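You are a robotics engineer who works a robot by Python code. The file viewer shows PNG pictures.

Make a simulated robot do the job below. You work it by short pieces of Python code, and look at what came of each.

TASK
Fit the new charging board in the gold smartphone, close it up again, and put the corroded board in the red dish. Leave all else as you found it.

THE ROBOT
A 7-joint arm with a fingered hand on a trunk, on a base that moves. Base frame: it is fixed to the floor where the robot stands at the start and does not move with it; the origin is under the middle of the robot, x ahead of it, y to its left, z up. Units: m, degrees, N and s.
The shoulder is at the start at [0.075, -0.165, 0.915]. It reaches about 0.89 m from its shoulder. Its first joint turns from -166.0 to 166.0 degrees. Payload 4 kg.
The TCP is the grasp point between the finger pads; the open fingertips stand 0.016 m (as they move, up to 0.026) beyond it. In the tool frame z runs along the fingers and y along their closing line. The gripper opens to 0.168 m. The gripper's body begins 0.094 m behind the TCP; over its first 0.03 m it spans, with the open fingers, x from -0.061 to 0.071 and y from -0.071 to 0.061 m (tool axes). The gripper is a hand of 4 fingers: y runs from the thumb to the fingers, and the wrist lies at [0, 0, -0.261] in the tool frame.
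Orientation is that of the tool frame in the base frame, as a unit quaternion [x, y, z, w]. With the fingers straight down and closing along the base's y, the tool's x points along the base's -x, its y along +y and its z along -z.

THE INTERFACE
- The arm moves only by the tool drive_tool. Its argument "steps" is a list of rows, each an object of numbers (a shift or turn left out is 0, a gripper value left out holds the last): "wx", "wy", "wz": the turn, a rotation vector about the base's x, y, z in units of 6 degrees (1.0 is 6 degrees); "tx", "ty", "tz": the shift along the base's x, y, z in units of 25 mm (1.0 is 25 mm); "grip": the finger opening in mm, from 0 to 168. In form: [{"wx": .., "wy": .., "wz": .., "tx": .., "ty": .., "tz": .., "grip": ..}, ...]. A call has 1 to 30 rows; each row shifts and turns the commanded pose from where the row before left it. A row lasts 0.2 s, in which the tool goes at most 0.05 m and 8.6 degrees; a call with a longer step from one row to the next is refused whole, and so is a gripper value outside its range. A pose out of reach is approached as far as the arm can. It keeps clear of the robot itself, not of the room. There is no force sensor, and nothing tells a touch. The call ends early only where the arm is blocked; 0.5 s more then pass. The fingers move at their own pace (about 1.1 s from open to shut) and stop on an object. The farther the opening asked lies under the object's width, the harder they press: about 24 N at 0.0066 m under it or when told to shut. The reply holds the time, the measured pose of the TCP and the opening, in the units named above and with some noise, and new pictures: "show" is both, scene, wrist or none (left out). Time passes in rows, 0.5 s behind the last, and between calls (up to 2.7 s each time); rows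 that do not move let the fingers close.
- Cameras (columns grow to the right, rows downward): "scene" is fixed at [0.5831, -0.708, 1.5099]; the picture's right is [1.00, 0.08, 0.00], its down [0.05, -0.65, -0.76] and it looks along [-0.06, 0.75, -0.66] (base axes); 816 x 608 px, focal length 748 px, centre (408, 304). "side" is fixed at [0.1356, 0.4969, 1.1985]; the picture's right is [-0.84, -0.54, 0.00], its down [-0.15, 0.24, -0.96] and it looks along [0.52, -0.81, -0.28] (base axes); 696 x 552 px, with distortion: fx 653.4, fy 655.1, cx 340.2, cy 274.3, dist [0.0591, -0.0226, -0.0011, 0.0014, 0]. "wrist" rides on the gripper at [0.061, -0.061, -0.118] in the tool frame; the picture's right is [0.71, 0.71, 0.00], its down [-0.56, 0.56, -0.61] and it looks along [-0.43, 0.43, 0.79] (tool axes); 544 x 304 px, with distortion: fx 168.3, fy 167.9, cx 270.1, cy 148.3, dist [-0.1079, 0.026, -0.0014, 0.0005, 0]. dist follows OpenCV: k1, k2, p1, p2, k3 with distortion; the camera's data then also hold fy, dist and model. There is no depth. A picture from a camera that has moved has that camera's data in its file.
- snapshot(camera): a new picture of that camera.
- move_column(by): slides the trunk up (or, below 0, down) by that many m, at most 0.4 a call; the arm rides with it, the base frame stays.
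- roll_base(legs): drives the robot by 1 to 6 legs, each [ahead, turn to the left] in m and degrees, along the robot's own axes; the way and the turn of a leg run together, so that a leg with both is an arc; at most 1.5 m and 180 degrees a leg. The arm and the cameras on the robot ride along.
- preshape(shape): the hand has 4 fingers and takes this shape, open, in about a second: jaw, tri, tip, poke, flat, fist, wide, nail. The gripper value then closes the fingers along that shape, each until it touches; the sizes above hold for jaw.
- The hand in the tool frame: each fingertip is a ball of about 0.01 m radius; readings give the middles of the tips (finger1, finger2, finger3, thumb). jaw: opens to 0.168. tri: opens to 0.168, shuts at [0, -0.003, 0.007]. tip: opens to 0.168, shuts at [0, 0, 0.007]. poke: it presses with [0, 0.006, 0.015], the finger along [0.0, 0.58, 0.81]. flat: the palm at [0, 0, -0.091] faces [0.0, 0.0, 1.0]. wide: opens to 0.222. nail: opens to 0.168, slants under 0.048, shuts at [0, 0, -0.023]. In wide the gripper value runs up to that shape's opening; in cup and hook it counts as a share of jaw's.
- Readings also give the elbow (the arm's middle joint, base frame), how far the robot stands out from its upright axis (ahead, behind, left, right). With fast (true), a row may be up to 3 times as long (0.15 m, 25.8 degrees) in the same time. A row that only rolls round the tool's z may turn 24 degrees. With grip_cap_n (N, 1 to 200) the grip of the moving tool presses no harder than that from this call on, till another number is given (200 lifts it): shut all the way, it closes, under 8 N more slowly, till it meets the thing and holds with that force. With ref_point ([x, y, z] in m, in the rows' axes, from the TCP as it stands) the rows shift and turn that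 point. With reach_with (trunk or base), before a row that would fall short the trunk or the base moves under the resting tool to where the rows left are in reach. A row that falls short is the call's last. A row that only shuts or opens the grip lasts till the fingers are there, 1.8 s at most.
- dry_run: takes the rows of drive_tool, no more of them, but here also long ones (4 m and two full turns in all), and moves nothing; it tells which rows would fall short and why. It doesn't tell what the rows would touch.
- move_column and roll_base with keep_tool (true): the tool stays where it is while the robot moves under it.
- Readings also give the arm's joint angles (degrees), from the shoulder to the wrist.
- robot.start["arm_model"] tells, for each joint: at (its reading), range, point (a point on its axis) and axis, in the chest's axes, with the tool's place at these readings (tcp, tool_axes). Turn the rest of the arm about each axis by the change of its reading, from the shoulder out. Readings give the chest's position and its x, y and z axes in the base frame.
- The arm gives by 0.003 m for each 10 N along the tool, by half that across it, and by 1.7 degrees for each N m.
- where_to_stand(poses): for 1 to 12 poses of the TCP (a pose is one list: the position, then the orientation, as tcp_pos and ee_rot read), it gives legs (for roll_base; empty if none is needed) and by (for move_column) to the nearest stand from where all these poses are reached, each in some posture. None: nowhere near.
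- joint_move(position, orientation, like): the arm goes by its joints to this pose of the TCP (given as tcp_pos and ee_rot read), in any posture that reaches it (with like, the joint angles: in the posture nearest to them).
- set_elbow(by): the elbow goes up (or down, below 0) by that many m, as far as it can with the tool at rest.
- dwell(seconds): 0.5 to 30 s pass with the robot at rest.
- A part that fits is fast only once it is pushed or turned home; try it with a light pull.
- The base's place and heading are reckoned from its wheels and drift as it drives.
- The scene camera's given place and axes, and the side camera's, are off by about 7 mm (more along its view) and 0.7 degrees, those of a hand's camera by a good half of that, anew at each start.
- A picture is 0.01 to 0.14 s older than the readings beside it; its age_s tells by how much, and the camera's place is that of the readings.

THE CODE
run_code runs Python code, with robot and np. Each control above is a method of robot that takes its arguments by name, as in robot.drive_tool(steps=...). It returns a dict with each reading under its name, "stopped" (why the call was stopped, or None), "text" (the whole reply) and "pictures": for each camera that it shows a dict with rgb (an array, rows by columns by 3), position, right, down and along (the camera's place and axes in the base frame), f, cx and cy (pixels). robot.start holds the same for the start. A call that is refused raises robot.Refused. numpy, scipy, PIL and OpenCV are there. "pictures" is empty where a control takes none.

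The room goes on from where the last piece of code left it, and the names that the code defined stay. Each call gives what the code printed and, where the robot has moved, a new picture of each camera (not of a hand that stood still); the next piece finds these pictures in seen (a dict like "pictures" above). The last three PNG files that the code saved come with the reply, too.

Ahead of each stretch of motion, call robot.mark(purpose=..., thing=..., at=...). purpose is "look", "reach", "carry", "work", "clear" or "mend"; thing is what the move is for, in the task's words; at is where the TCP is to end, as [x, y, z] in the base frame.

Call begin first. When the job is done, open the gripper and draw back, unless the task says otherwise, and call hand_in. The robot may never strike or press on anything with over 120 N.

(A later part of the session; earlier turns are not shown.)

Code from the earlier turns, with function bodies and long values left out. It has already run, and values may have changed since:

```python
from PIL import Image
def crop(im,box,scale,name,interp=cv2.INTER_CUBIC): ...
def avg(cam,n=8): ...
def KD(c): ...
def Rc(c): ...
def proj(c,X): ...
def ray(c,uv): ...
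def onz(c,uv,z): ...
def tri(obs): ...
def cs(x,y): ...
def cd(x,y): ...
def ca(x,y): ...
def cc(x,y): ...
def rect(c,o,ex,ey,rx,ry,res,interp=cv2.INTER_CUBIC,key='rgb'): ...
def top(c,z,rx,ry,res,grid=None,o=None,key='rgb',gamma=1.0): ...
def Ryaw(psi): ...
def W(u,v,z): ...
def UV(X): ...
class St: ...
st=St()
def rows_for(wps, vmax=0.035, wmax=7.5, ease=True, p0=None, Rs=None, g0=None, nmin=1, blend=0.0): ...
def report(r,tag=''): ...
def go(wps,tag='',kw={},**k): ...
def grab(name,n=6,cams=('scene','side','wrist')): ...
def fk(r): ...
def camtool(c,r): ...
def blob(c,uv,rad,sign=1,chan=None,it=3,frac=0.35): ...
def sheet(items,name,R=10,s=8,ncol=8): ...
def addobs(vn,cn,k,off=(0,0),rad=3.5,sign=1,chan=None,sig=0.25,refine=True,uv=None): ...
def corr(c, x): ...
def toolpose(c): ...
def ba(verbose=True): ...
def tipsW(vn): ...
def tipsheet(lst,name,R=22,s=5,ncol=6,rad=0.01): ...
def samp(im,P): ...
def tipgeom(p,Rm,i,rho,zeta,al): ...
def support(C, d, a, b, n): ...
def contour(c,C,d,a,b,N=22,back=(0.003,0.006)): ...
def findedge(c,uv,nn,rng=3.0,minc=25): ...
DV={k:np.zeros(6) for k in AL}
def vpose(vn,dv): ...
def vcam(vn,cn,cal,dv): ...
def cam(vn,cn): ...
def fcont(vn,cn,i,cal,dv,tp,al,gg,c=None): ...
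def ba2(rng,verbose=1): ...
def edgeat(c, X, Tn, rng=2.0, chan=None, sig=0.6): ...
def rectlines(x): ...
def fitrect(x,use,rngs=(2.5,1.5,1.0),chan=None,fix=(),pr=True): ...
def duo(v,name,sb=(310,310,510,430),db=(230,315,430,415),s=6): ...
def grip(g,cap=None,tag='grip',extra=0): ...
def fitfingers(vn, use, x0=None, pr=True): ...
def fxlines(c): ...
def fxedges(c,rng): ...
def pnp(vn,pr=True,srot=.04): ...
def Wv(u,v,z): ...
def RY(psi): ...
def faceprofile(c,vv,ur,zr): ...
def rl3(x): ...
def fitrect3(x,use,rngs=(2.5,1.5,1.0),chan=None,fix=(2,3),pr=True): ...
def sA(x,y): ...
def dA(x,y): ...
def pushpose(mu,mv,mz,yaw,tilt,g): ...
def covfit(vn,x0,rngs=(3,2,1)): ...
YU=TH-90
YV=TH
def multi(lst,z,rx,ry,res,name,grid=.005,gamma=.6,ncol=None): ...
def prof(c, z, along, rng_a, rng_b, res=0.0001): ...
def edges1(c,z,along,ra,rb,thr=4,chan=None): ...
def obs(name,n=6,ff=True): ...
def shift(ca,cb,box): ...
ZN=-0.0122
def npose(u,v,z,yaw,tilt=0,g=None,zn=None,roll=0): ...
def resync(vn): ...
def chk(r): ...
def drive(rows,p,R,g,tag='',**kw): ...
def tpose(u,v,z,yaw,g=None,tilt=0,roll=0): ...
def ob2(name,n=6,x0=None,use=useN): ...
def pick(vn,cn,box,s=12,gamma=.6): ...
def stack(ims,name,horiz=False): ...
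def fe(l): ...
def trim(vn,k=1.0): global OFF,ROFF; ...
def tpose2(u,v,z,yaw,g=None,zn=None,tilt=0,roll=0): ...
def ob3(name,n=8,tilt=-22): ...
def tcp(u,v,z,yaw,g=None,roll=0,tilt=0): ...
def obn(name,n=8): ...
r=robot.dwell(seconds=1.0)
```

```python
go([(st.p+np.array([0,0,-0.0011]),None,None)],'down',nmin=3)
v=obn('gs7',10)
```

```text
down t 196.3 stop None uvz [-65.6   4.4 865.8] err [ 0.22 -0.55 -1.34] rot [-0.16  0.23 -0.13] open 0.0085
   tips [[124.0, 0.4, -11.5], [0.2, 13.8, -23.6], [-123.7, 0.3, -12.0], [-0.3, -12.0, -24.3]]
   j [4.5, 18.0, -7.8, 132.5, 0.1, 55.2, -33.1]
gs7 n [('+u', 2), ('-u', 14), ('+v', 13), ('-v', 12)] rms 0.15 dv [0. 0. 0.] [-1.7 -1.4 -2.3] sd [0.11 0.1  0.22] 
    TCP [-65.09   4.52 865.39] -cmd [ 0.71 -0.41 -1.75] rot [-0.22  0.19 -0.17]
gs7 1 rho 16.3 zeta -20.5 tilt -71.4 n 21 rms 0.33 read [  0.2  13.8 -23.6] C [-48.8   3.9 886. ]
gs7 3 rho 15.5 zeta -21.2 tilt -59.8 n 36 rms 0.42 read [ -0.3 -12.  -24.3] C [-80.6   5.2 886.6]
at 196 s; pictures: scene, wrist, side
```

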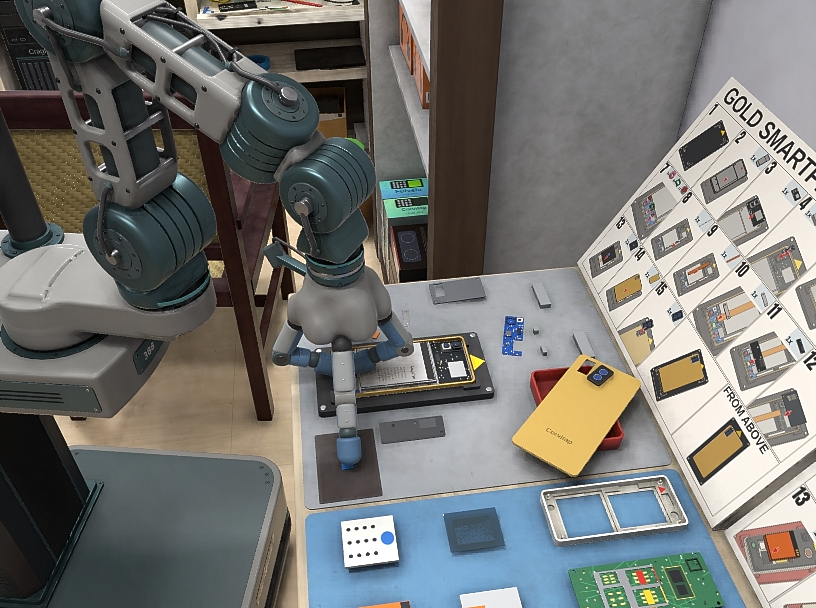

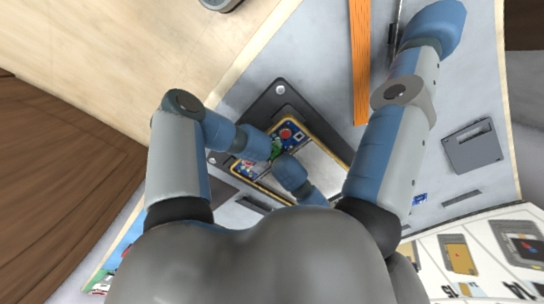

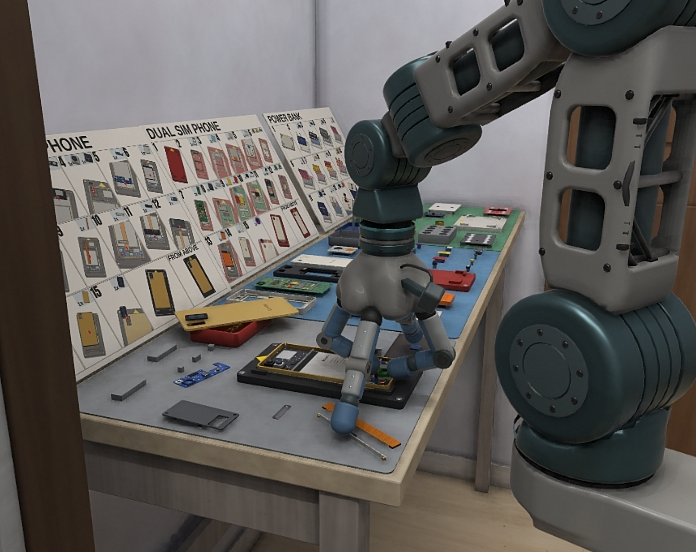

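```python
p1,R1,_=npose(-0.0654,0.0046,0.8779,YU-2,tilt=0.9)
rows1,p,R,g=rows_for([(p1,R1,None)])
rows2,p,R,g=rows_for([(p1+np.array([0,0,0.004]),None,None),(p1+np.array([0,0,0.014]),None,None)],vmax=0.005,p0=p1,Rs=R1)
r=drive(rows1+[dict(grip=0.)]+rows2,p,R,0,'pinch',grip_cap_n=1.3)
v=obn('gs8')
stack([pick('gs8','wrist',(245,115,315,185),13,gamma=.7),pick('gs8','side',(355,330,415,392),15,gamma=.55)],'e.png',horiz=True)
```

```text
pinch t 198.1 stop None uvz [-66.    5.4 879.8] err [-0.17  0.27 -1.54] rot [-0.4   0.13 -0.13] open 0.0032
   tips [[122.3, 0.0, -10.6], [0.1, 12.6, -23.0], [-122.1, 0.2, -10.9], [-0.2, -11.5, -22.9]]
   j [5.0, 18.3, -9.3, 130.7, -1.2, 58.8, -32.8]
gs8 n [('+u', 3), ('-u', 16), ('+v', 15), ('-v', 16)] rms 0.14 dv [ 0. -0. -0.] [-1.3  0.1 -1. ] sd [0.1  0.1  0.22] 
    TCP [-65.83   4.86 879.75] -cmd [-0.04 -0.27 -1.59] rot [-0.34  0.19 -0.04]
gs8 1 rho 14.6 zeta -20.2 tilt -68.3 n 27 rms 0.26 read [  0.1  12.6 -23. ] C [-51.2   4.1 900. ]
gs8 3 rho 12.3 zeta -21.0 tilt -70.8 n 43 rms 0.37 read [ -0.2 -11.5 -22.9] C [-78.2   5.1 900.7]
at 198 s; pictures: scene, wrist, side, e.png
```

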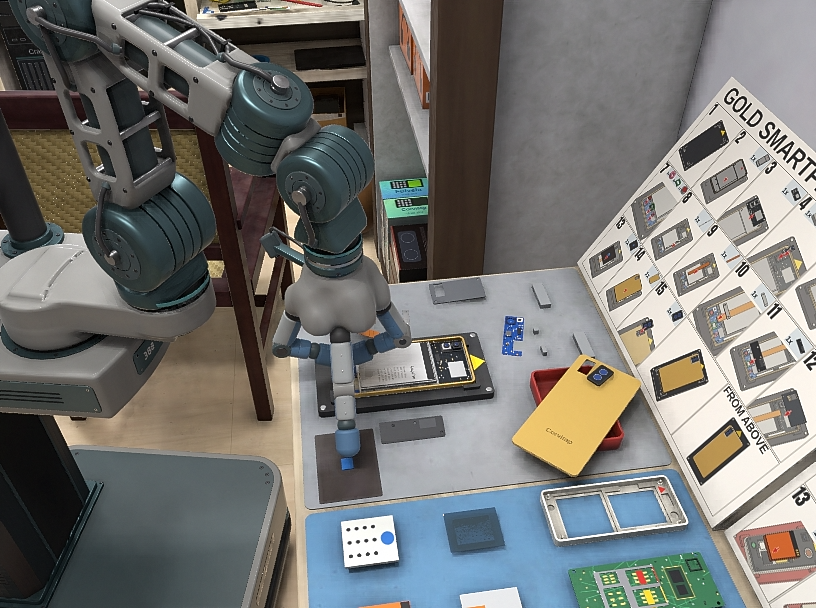

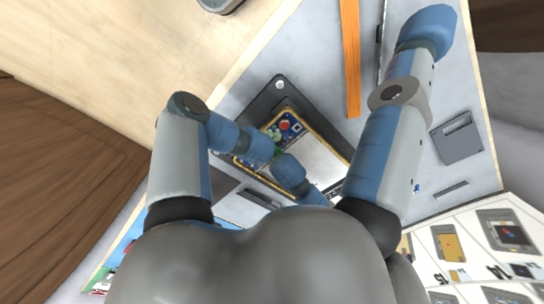

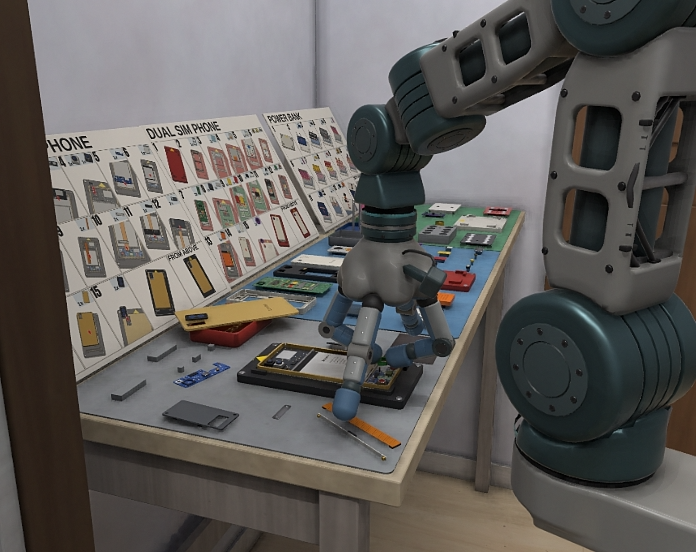

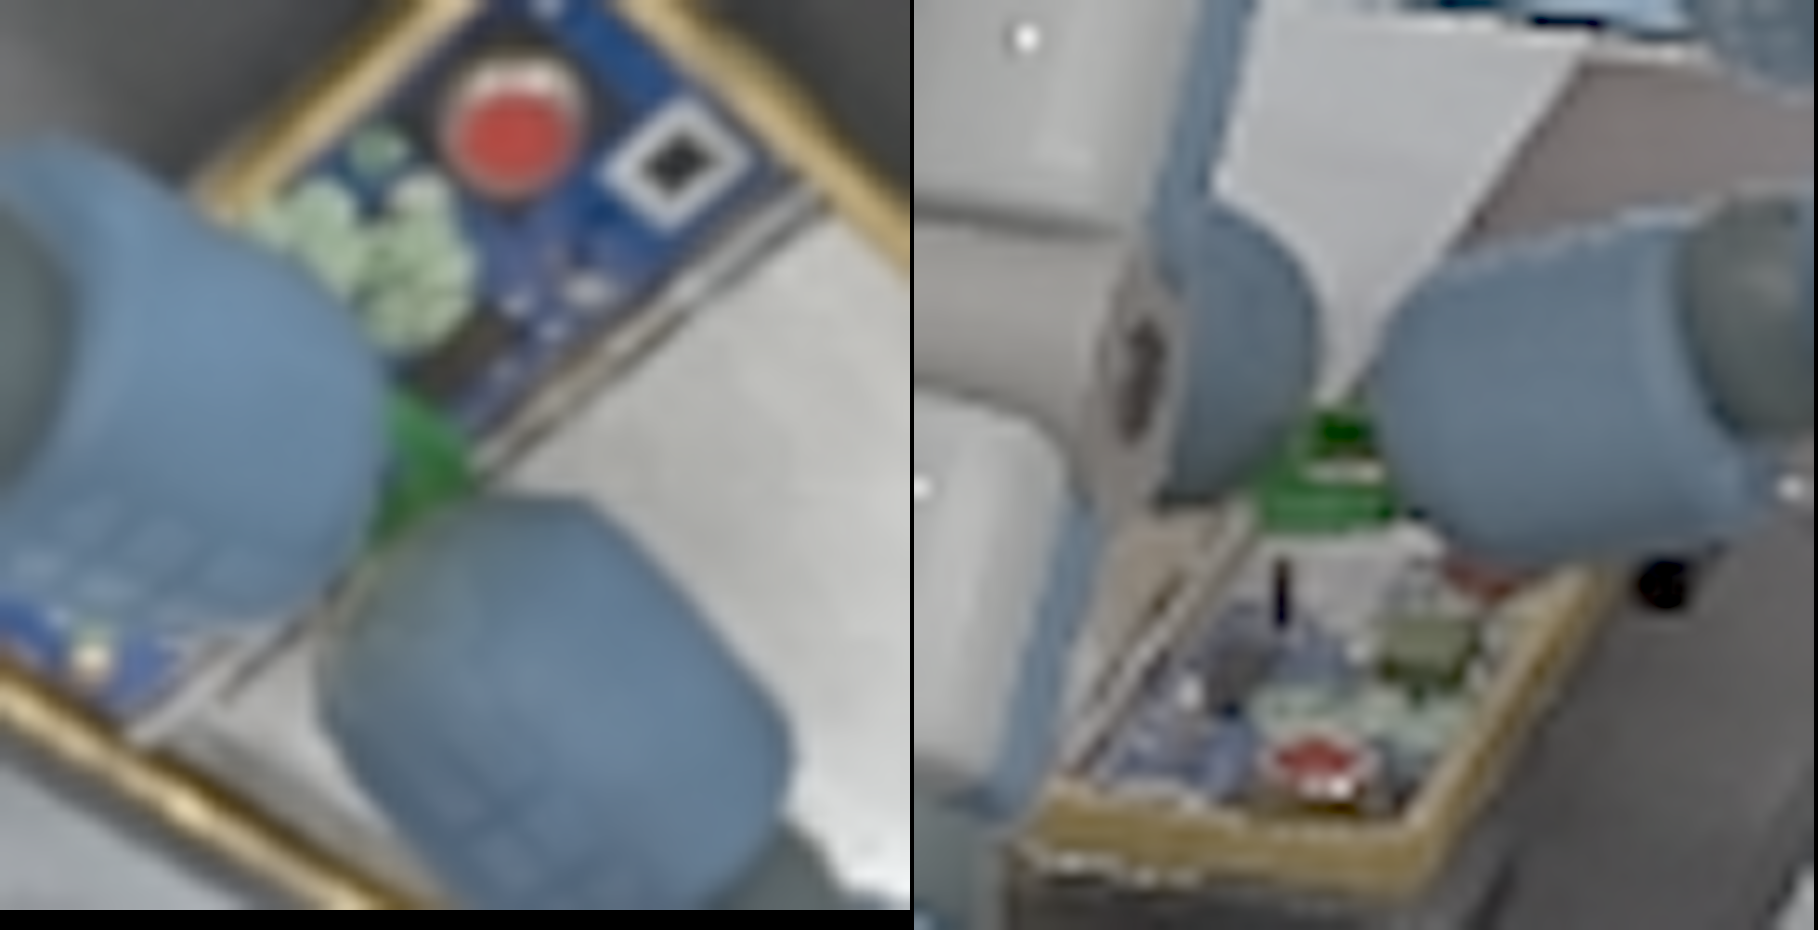

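```python
def onv(c,px,v):
    o=np.array(c['position']); d=ray(c,np.array(px,float)); 
    if isinstance(d,tuple): o,d=d
    a=UV(o); b=UV(o+d)-a; t=(v-a[1])/b[1]; return (a+t*b)*1000
c=cam('gs8','side')
for y in (492,533): print(onv(c,(355+(1320-914)/15-0.5,330+y/15-0.5),0.0113))
SEALSET=(0.014,0.005)
robot.mark(purpose='carry',thing='green USB seal',at=list(npose(*SEALSET,0.8805,YU-2)[0]))
go([npose(0.008,0.005,0.891,YU-2,tilt=0.3),npose(*SEALSET,0.884,YU-2)],'carry',vmax=0.02)
v=obn('gs9',12)
stack([pick('gs9','wrist',(245,115,315,185),13,gamma=.7),pick('gs9','side',(290,325,350,387),15,gamma=.55)],'e.png',horiz=True)
multi([('gs9','wrist'),('gs9','scene'),('gs9','side'),('cx0b','wrist')],0.8785,(-0.082,-0.048),(-0.038,0.038),0.00009,'d.png',gamma=.6)
```

```text
[-65.0034  11.3    894.6502]
[-65.0724  11.3    891.3486]
carry t 199.9 stop None uvz [ 14.9   5.3 872.7] err [ 1.32 -0.01 -0.74] rot [0.1  0.01 0.03] open 0.0036
   tips [[122.3, 0.0, -10.6], [0.1, 12.6, -23.0], [-122.1, 0.2, -10.9], [-0.2, -11.5, -22.9]]
   j [1.5, 14.6, 5.6, 116.0, -0.5, 58.2, -26.3]
gs9 n [('+u', 7), ('-u', 23), ('+v', 15), ('-v', 16)] rms 0.14 dv [0.02 0.   0.01] [-1.3 -0.4 -0.5] sd [0.08 0.1  0.14] 
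    TCP [ 13.29   5.38 872.24] -cmd [-0.31  0.05 -1.2 ] rot [ 0.05  0.09 -0.15]
gs9 1 rho 14.2 zeta -20.2 tilt -72.7 n 15 rms 0.25 read [  0.1  12.6 -23. ] C [ 27.4   4.8 892.5]
gs9 3 rho 12.4 zeta -20.5 tilt -66.1 n 62 rms 0.33 read [ -0.2 -11.5 -22.9] C [  0.8   5.8 892.7]
at 200 s; pictures: scene, wrist, side, e.png, d.png
```

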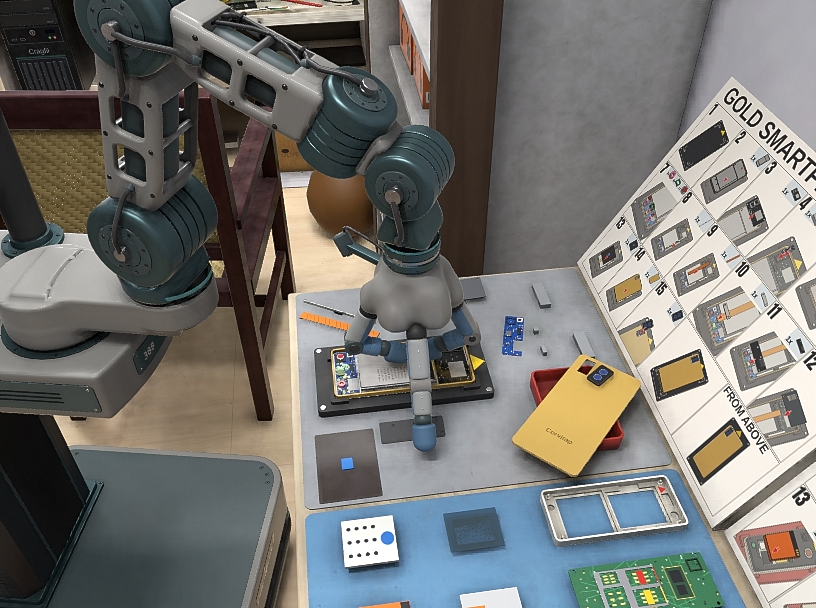

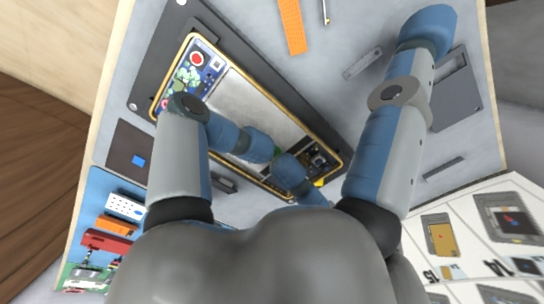

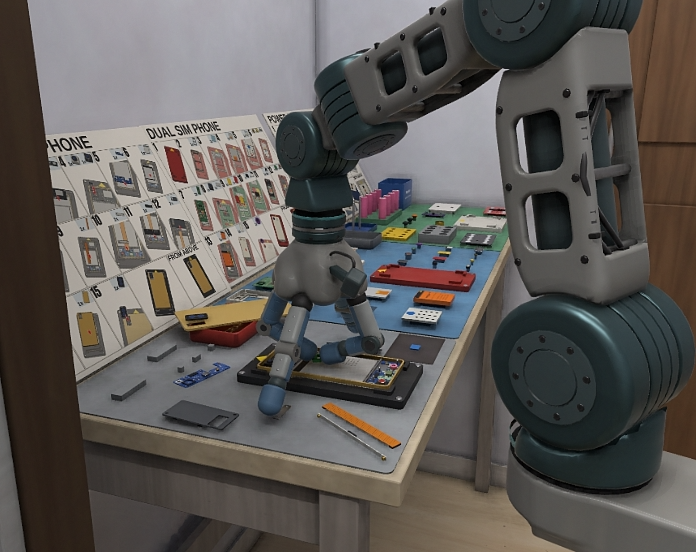

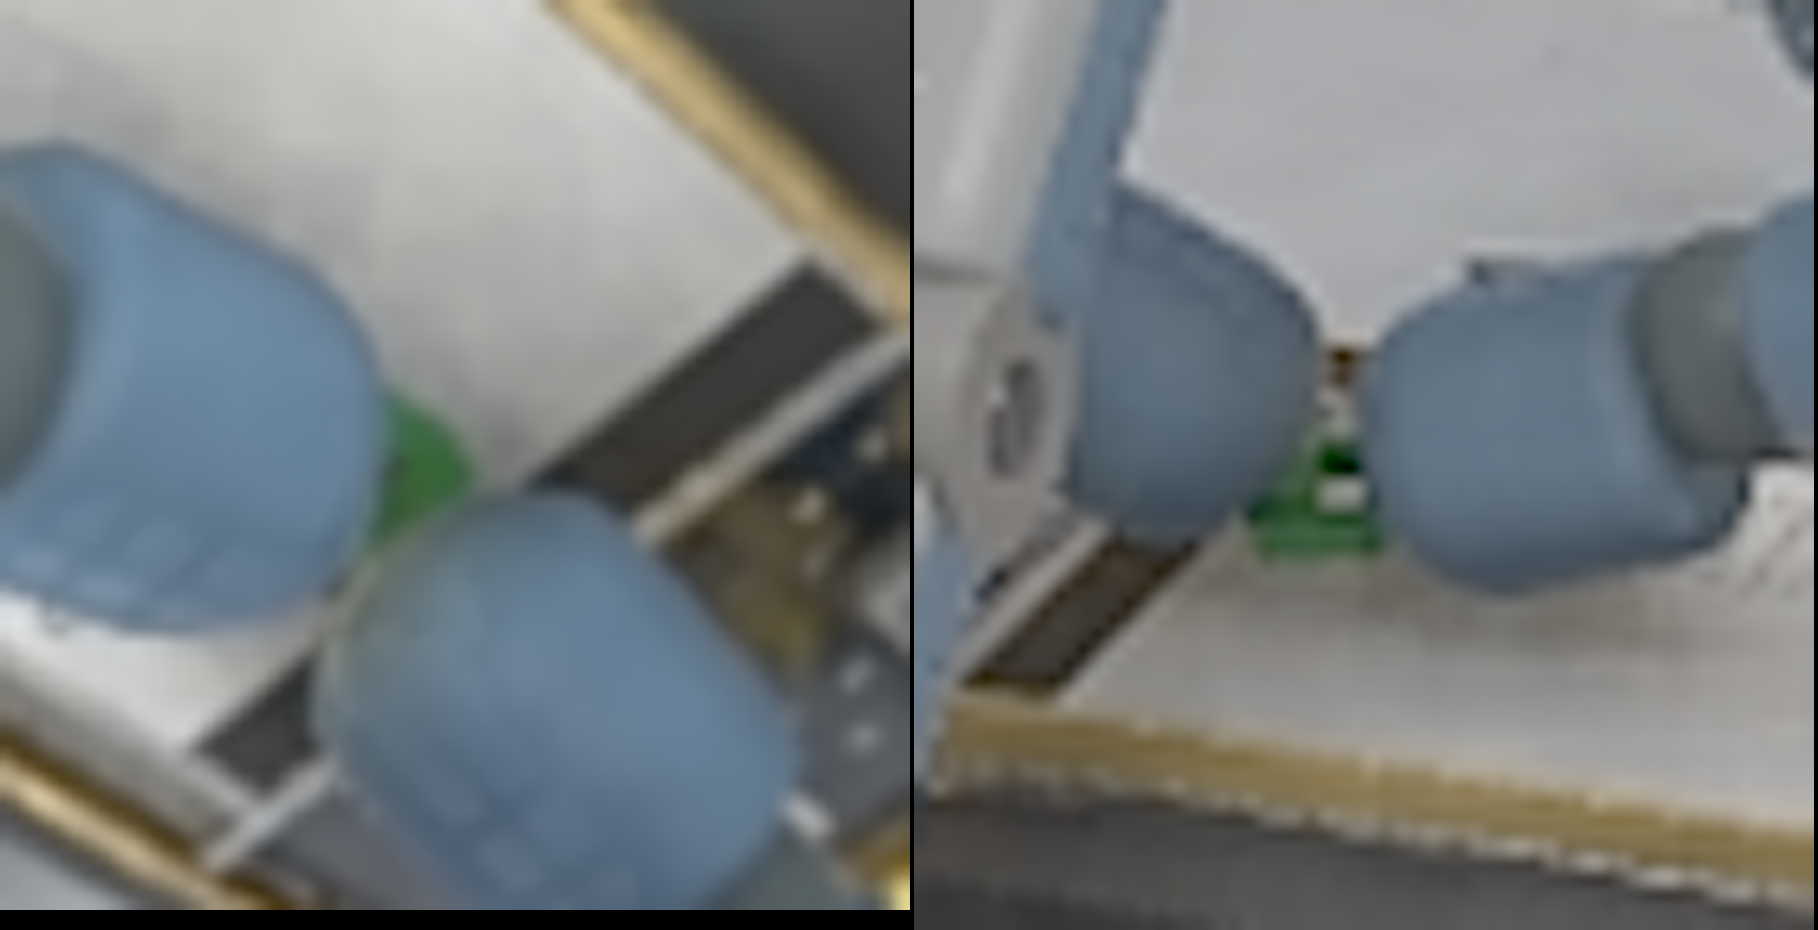

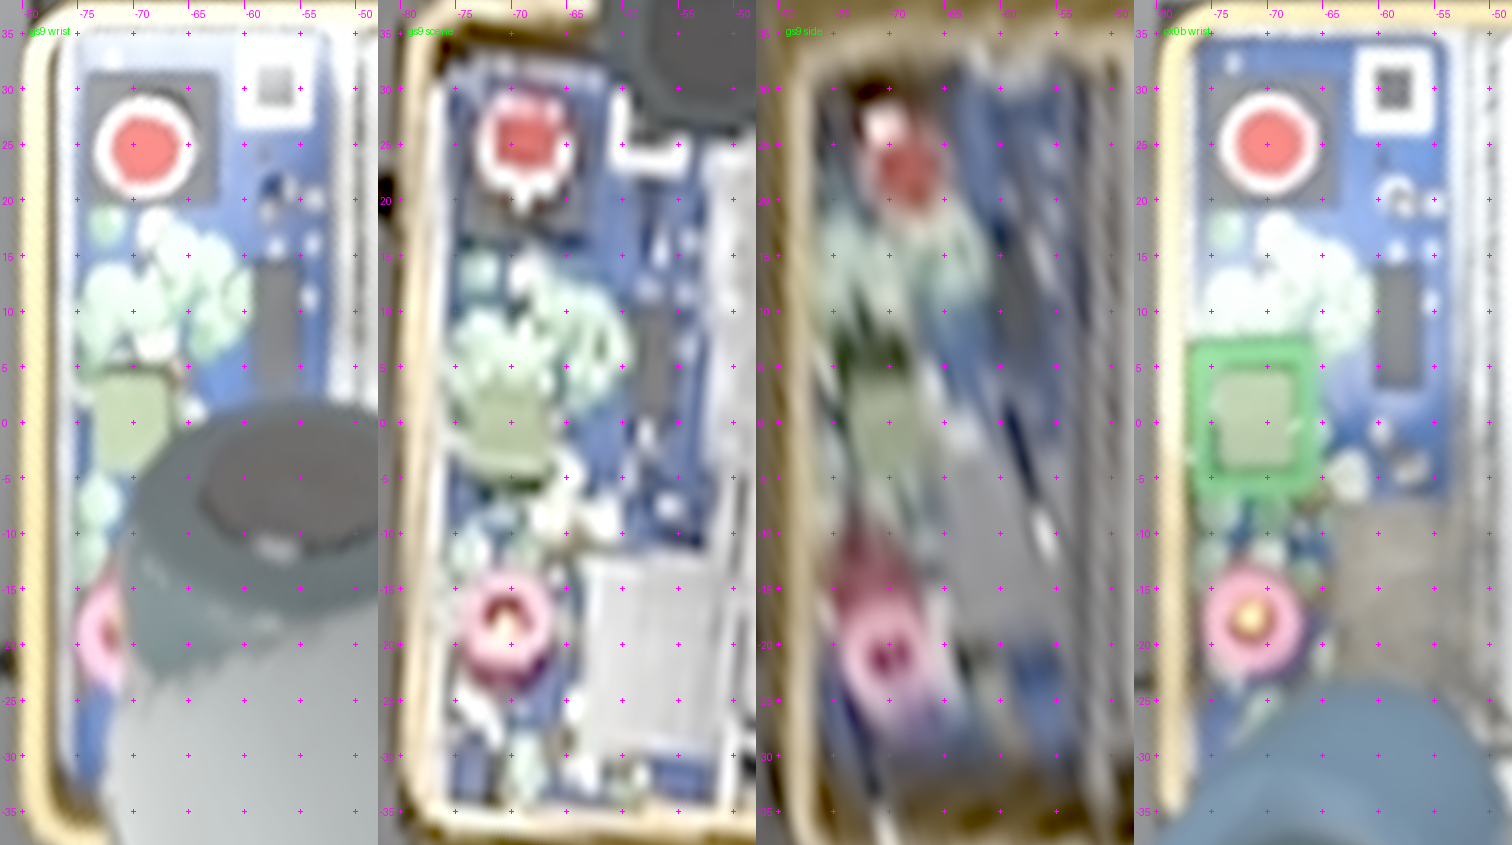

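```python
go([(st.p+np.array([0,0,-0.0046]),None,None)],'set',nmin=4)
robot.mark(purpose='clear',thing='green USB seal',at=list(npose(0.012,0.005,0.895,YU-2)[0]))
grip(9,extra=1)
v=grab('gs10',4)
PORT=(-0.0690,0.0006)
robot.mark(purpose='reach',thing='corroded charging board',at=list(npose(*PORT,0.877,YV,tilt=-7.5)[0]))
go([npose(*SEALSET,0.888,YU-2),npose(0.005,0.004,0.903,YU+3),npose(-0.064,0.001,0.903,YV-3,tilt=-7,g=5.5),npose(*PORT,0.884,YV,tilt=-7.5,g=5.5)],'toport',vmax=0.02,kw=dict(grip_cap_n=8))
v=obn('ob4',12)
```

```text
set t 200.9 stop None uvz [ 14.2   5.7 866.5] err [ 0.58  0.36 -2.34] rot [ 0.12 -0.15 -0.13] open 0.0033
   tips [[122.3, 0.0, -10.6], [0.1, 12.6, -23.0], [-122.1, 0.2, -10.9], [-0.2, -11.5, -22.9]]
   j [1.5, 14.7, 6.0, 116.4, -0.5, 57.3, -26.3]
grip t 201.8 stop None uvz [ 14.2   5.9 866.2] err [ 0.63  0.55 -2.64] rot [ 0.12 -0.15  0.03] open 0.0089
   tips [[122.5, 0.6, -11.3], [-0.2, 13.6, -23.6], [-122.8, -0.7, -12.4], [0.6, -13.8, -23.3]]
   j [1.5, 14.6, 6.1, 116.5, -0.5, 57.2, -26.3]
toport t 205.4 stop None uvz [-66.5   2.7 871. ] err [ 1.34  1.81 -2.55] rot [ 0.17 -0.12 -0.  ] open 0.0069
   tips [[123.4, -0.1, -12.0], [0.3, 12.8, -23.5], [-124.1, -0.1, -13.3], [-0.6, -12.0, -22.5]]
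   j [21.1, -2.2, -16.3, 139.5, -6.6, 49.9, -116.3]
ob4 n [('+u', 1), ('-u', 25), ('+v', 6), ('-v', 6)] rms 0.14 dv [-0. -0. -0.] [ 0.8 -0.2 -0.8] sd [0.12 0.15 0.29] 
    TCP [-67.28   1.49 871.83] -cmd [ 0.53  0.56 -1.72] rot [ 0.07 -0.21  0.02]
ob4 1 rho 13.2 zeta -19.6 tilt -67.4 n 6 rms 0.26 read [  0.3  12.8 -23.5] C [-70.   14.6 891.3]
ob4 3 rho 14.4 zeta -20.1 tilt -65.0 n 27 rms 0.32 read [ -0.6 -12.  -22.5] C [-70.1 -12.9 891.7]
at 205 s; pictures: scene, wrist, side
```

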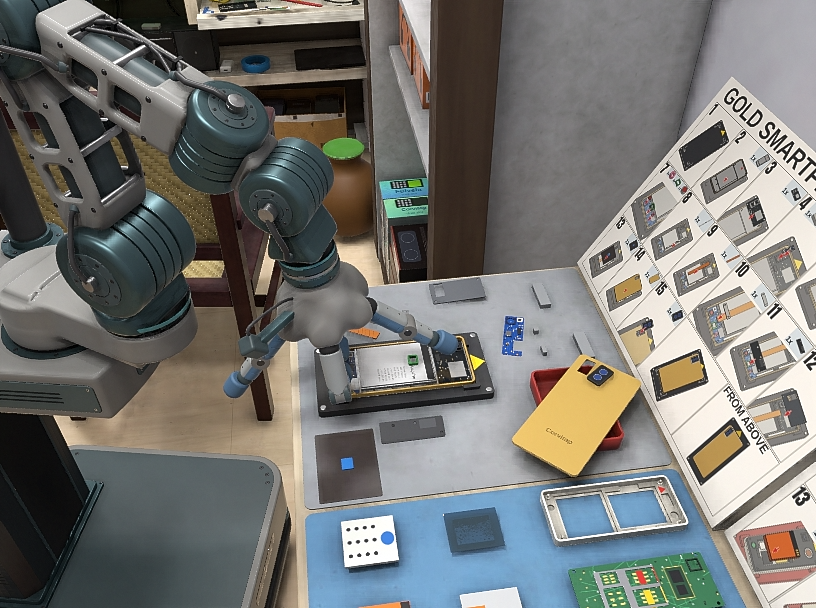

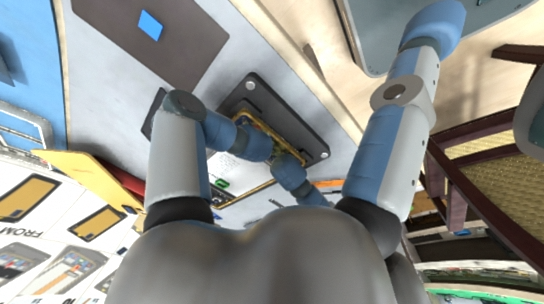

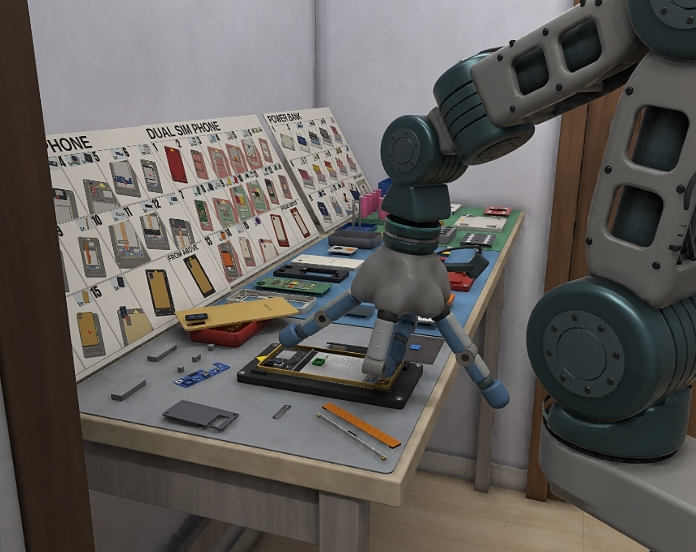

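```python
trim('ob4',0.6)
go([npose(-0.0688,0.0008,0.8768,YV,tilt=-7.5)],'down',nmin=5)
v=obn('ob5',10)
def nailpos(vn,zn=None):
    p,Rm=vpose(vn,DV[vn]); return np.round(UV(p+Rm@np.array([0,0,ZN if zn is None else zn]))*1000,2)
print(nailpos('ob5'))
```

```text
OFF [-0.48 -0.2   1.69] [-0.07  0.21 -0.02]
down t 206.6 stop None uvz [-67.4   0.5 865.8] err [ 0.3  -0.11 -0.59] rot [ 0.16 -0.2  -0.08] open 0.0069
   tips [[123.4, -0.1, -12.0], [0.3, 12.8, -23.5], [-124.1, -0.1, -13.3], [-0.6, -12.0, -22.5]]
   j [21.0, -2.3, -15.1, 139.8, -6.1, 48.9, -116.5]
ob5 n [('-u', 25), ('+v', 4), ('-v', 5)] rms 0.11 dv [-0. -0. -0.] [-0.2 -1.6 -1.6] sd [0.13 0.17 0.33] 
    TCP [-67.68   0.91 865.75] -cmd [ 0.01  0.31 -0.64] rot [ 0.24 -0.11 -0.16]
ob5 1 rho 15.0 zeta -20.5 tilt -69.3 n 17 rms 0.29 read [  0.3  12.8 -23.5] C [-70.3  15.9 886.2]
ob5 3 rho 14.0 zeta -20.4 tilt -62.8 n 28 rms 0.35 read [ -0.6 -12.  -22.5] C [-70.4 -13.1 886. ]
[-69.26   0.87 877.85]
at 207 s; pictures: scene, wrist, side
```

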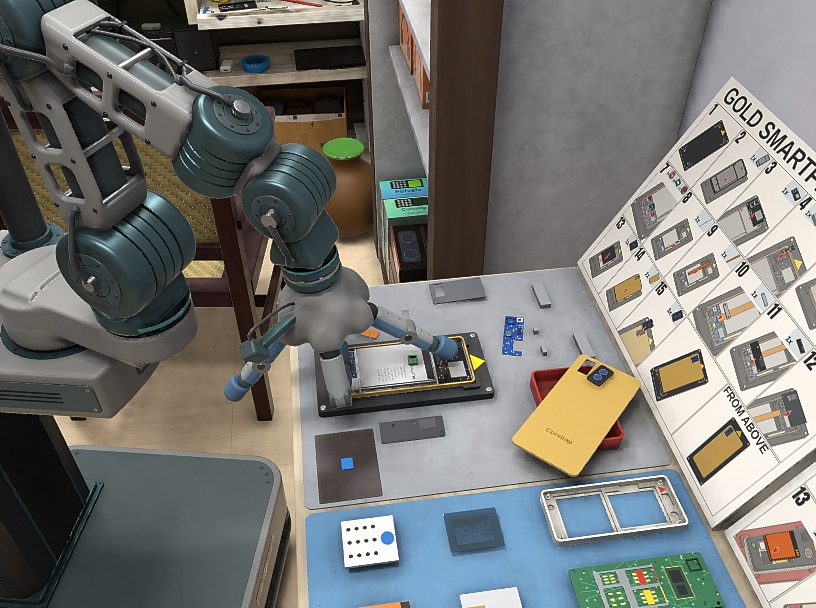

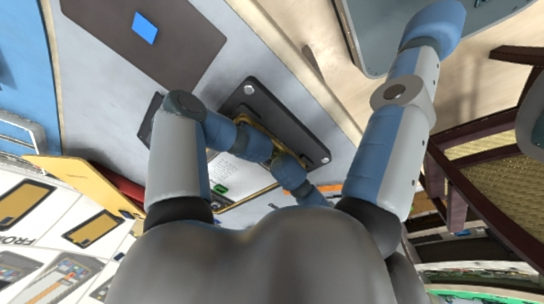

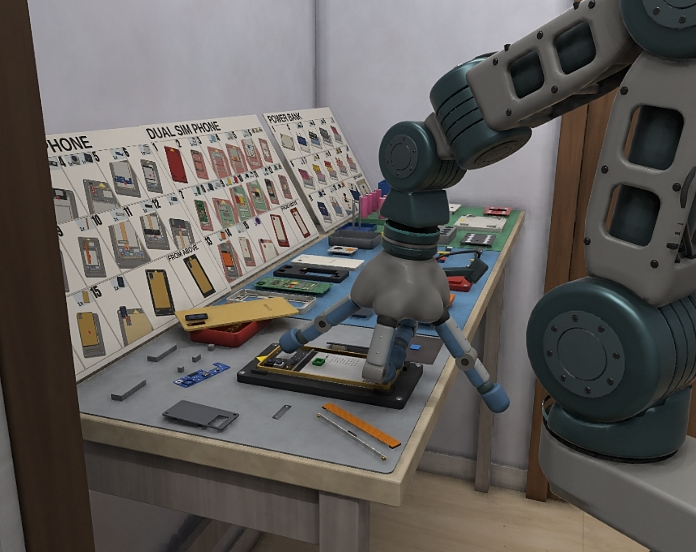

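```python
go([(st.p+np.array([0,0,-0.0011]),None,None)],'down',nmin=3)
v=obn('ob6',10); print(nailpos('ob6'))
stack([pick('ob6','wrist',(235,115,315,185),11,gamma=.6),pick('ob6','side',(350,335,420,395),13,gamma=.55)],'e.png',horiz=True)
```

```text
down t 207.5 stop None uvz [-68.6   1.  864.3] err [-0.92  0.37 -0.99] rot [ 0.16 -0.2  -0.08] open 0.0068
   tips [[123.4, -0.1, -12.0], [0.3, 12.8, -23.5], [-124.1, -0.1, -13.3], [0.3, -12.3, -23.5]]
   j [21.0, -2.3, -15.0, 139.9, -6.0, 48.6, -116.6]
ob6 n [('+u', 1), ('-u', 25), ('+v', 4), ('-v', 5)] rms 0.14 dv [-0. -0.  0.] [ 0.1 -1.1 -0.2] sd [0.13 0.16 0.31] 
    TCP [-67.76   0.88 864.93] -cmd [-0.07  0.28 -0.36] rot [ 0.09 -0.24 -0.26]
ob6 1 rho 15.7 zeta -20.9 tilt -70.5 n 14 rms 0.14 read [  0.3  12.8 -23.5] C [-70.4  16.6 885.7]
ob6 3 rho 13.3 zeta -20.8 tilt -64.8 n 25 rms 0.35 read [  0.3 -12.3 -23.5] C [-70.6 -12.4 885.5]
[-69.36   0.88 877.03]
at 208 s; pictures: scene, wrist, side, e.png
```

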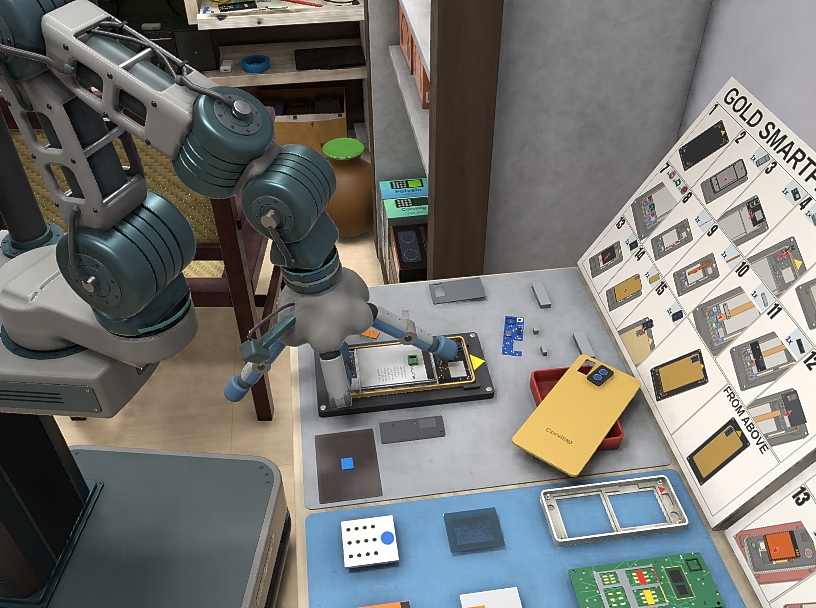

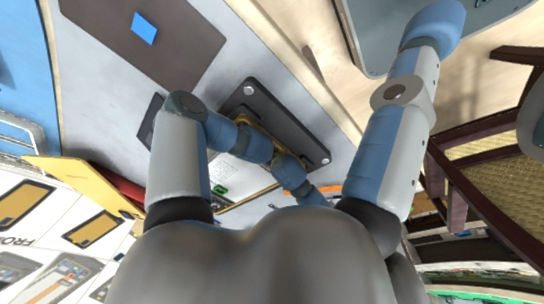

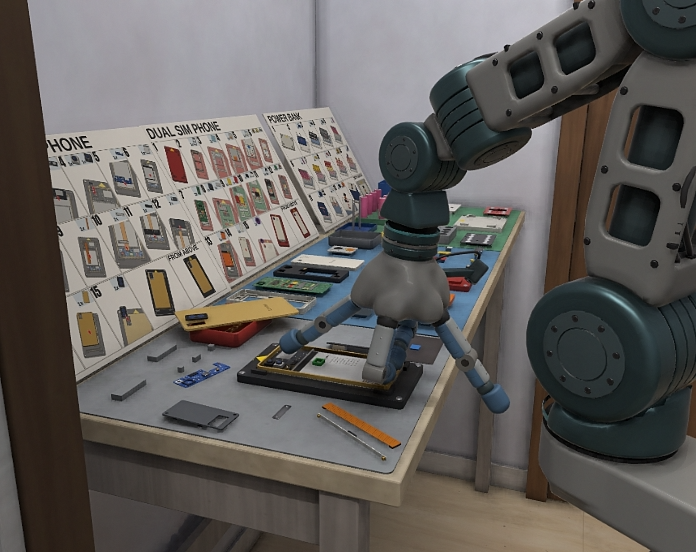

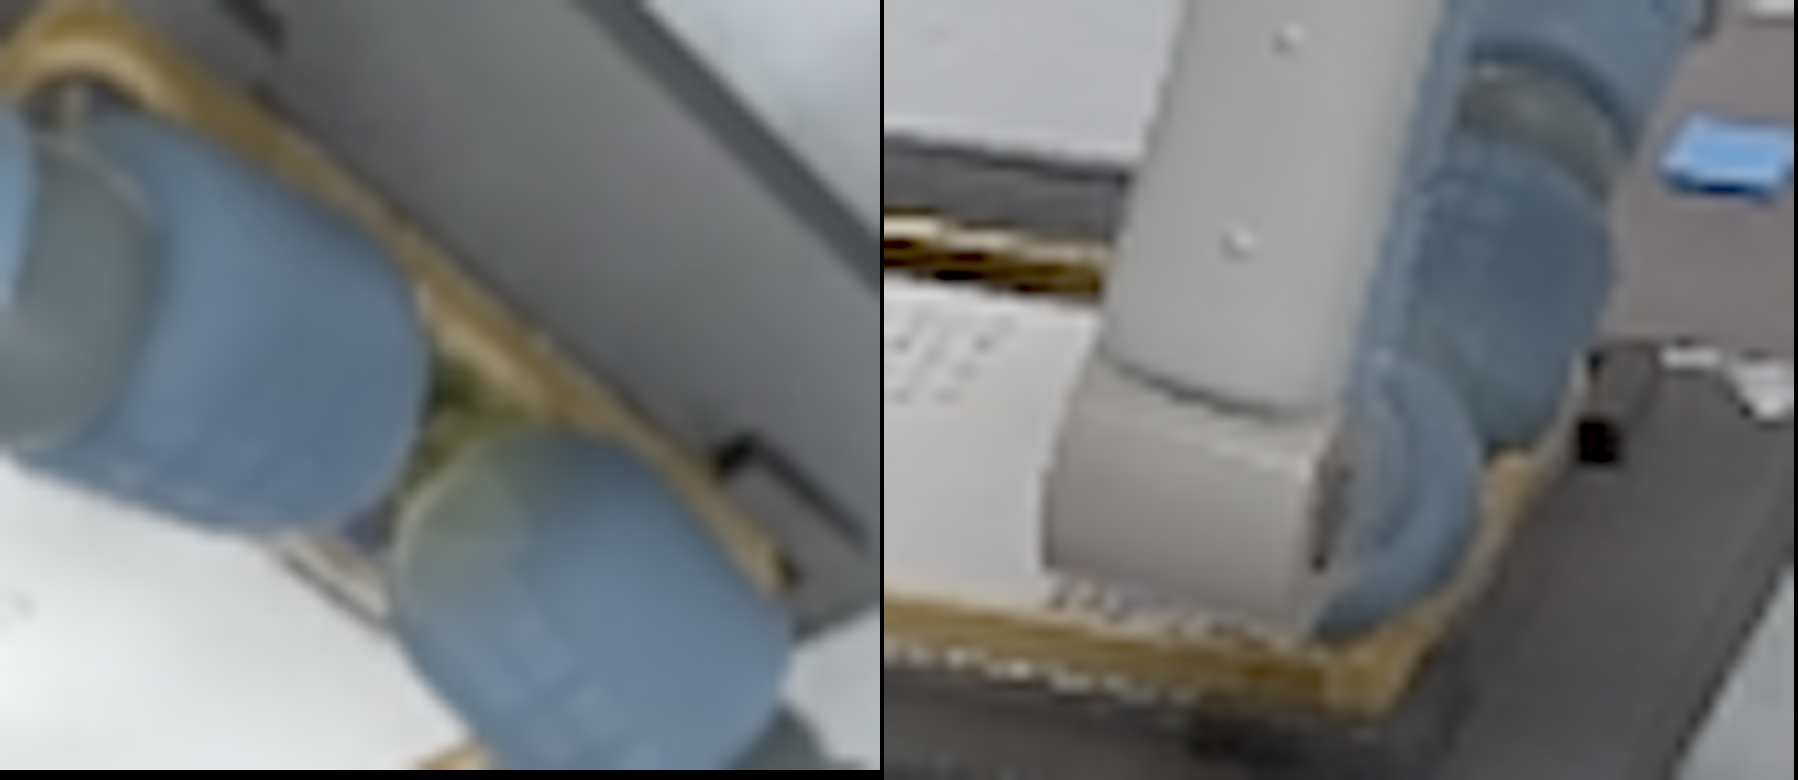

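```python
grip(0,cap=3,extra=2)
robot.mark(purpose='carry',thing='corroded charging board',at=list(npose(-0.022,0.0,0.8815,YV,tilt=-7.5)[0]))
go([(st.p+np.array([0,0,0.0055]),None,None)],'lift',nmin=5)
v=obn('ob7',8); print(nailpos('ob7'))
stack([pick('ob7','wrist',(235,105,315,185),11,gamma=.6),pick('ob7','side',(350,335,420,395),13,gamma=.55)],'e.png',horiz=True)
Image.fromarray(np.hstack([pick(v,'scene',(315,335,385,410),12,gamma=.6) for v in ('ob6','ob7')])).save('f.png')
```

```text
grip t 209.2 stop None uvz [-67.5  -0.1 864.9] err [ 0.17 -0.7  -0.39] rot [ 0.18 -0.31 -0.31] open 0.0005
   tips [[113.6, -0.5, -4.0], [0.0, 9.8, -23.4], [-114.2, 0.7, -3.7], [-0.1, -9.9, -22.9]]
   j [21.1, -2.2, -15.2, 139.9, -6.1, 48.6, -116.6]
lift t 210.5 stop None uvz [-68.    0.7 869. ] err [-0.36  0.14 -1.79] rot [ 0.17 -0.31 -0.08] open 0.0
   tips [[112.5, 0.7, -3.3], [0.3, 8.2, -25.3], [-111.8, 0.1, -3.5], [0.7, -8.2, -23.6]]
   j [21.1, -2.3, -15.6, 139.3, -6.2, 49.8, -116.5]
ob7 n [('+u', 1), ('-u', 25), ('+v', 6), ('-v', 5)] rms 0.15 dv [ 0.   -0.   -0.01] [ 0.5 -0.2 -0.1] sd [0.12 0.18 0.3 ] 
    TCP [-67.73   0.41 869.67] -cmd [-0.05 -0.19 -1.12] rot [ 0.15 -0.13 -0.13]
ob7 1 rho 10.0 zeta -21.1 tilt -67.6 n 16 rms 0.32 read [  0.3   8.2 -25.3] C [-70.4  10.3 890.6]
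ob7 3 rho 10.1 zeta -20.6 tilt -70.5 n 35 rms 0.29 read [  0.7  -8.2 -23.6] C [-70.4  -9.7 890.1]
[-69.31   0.39 881.77]
at 211 s; pictures: scene, wrist, side, e.png, f.png
```

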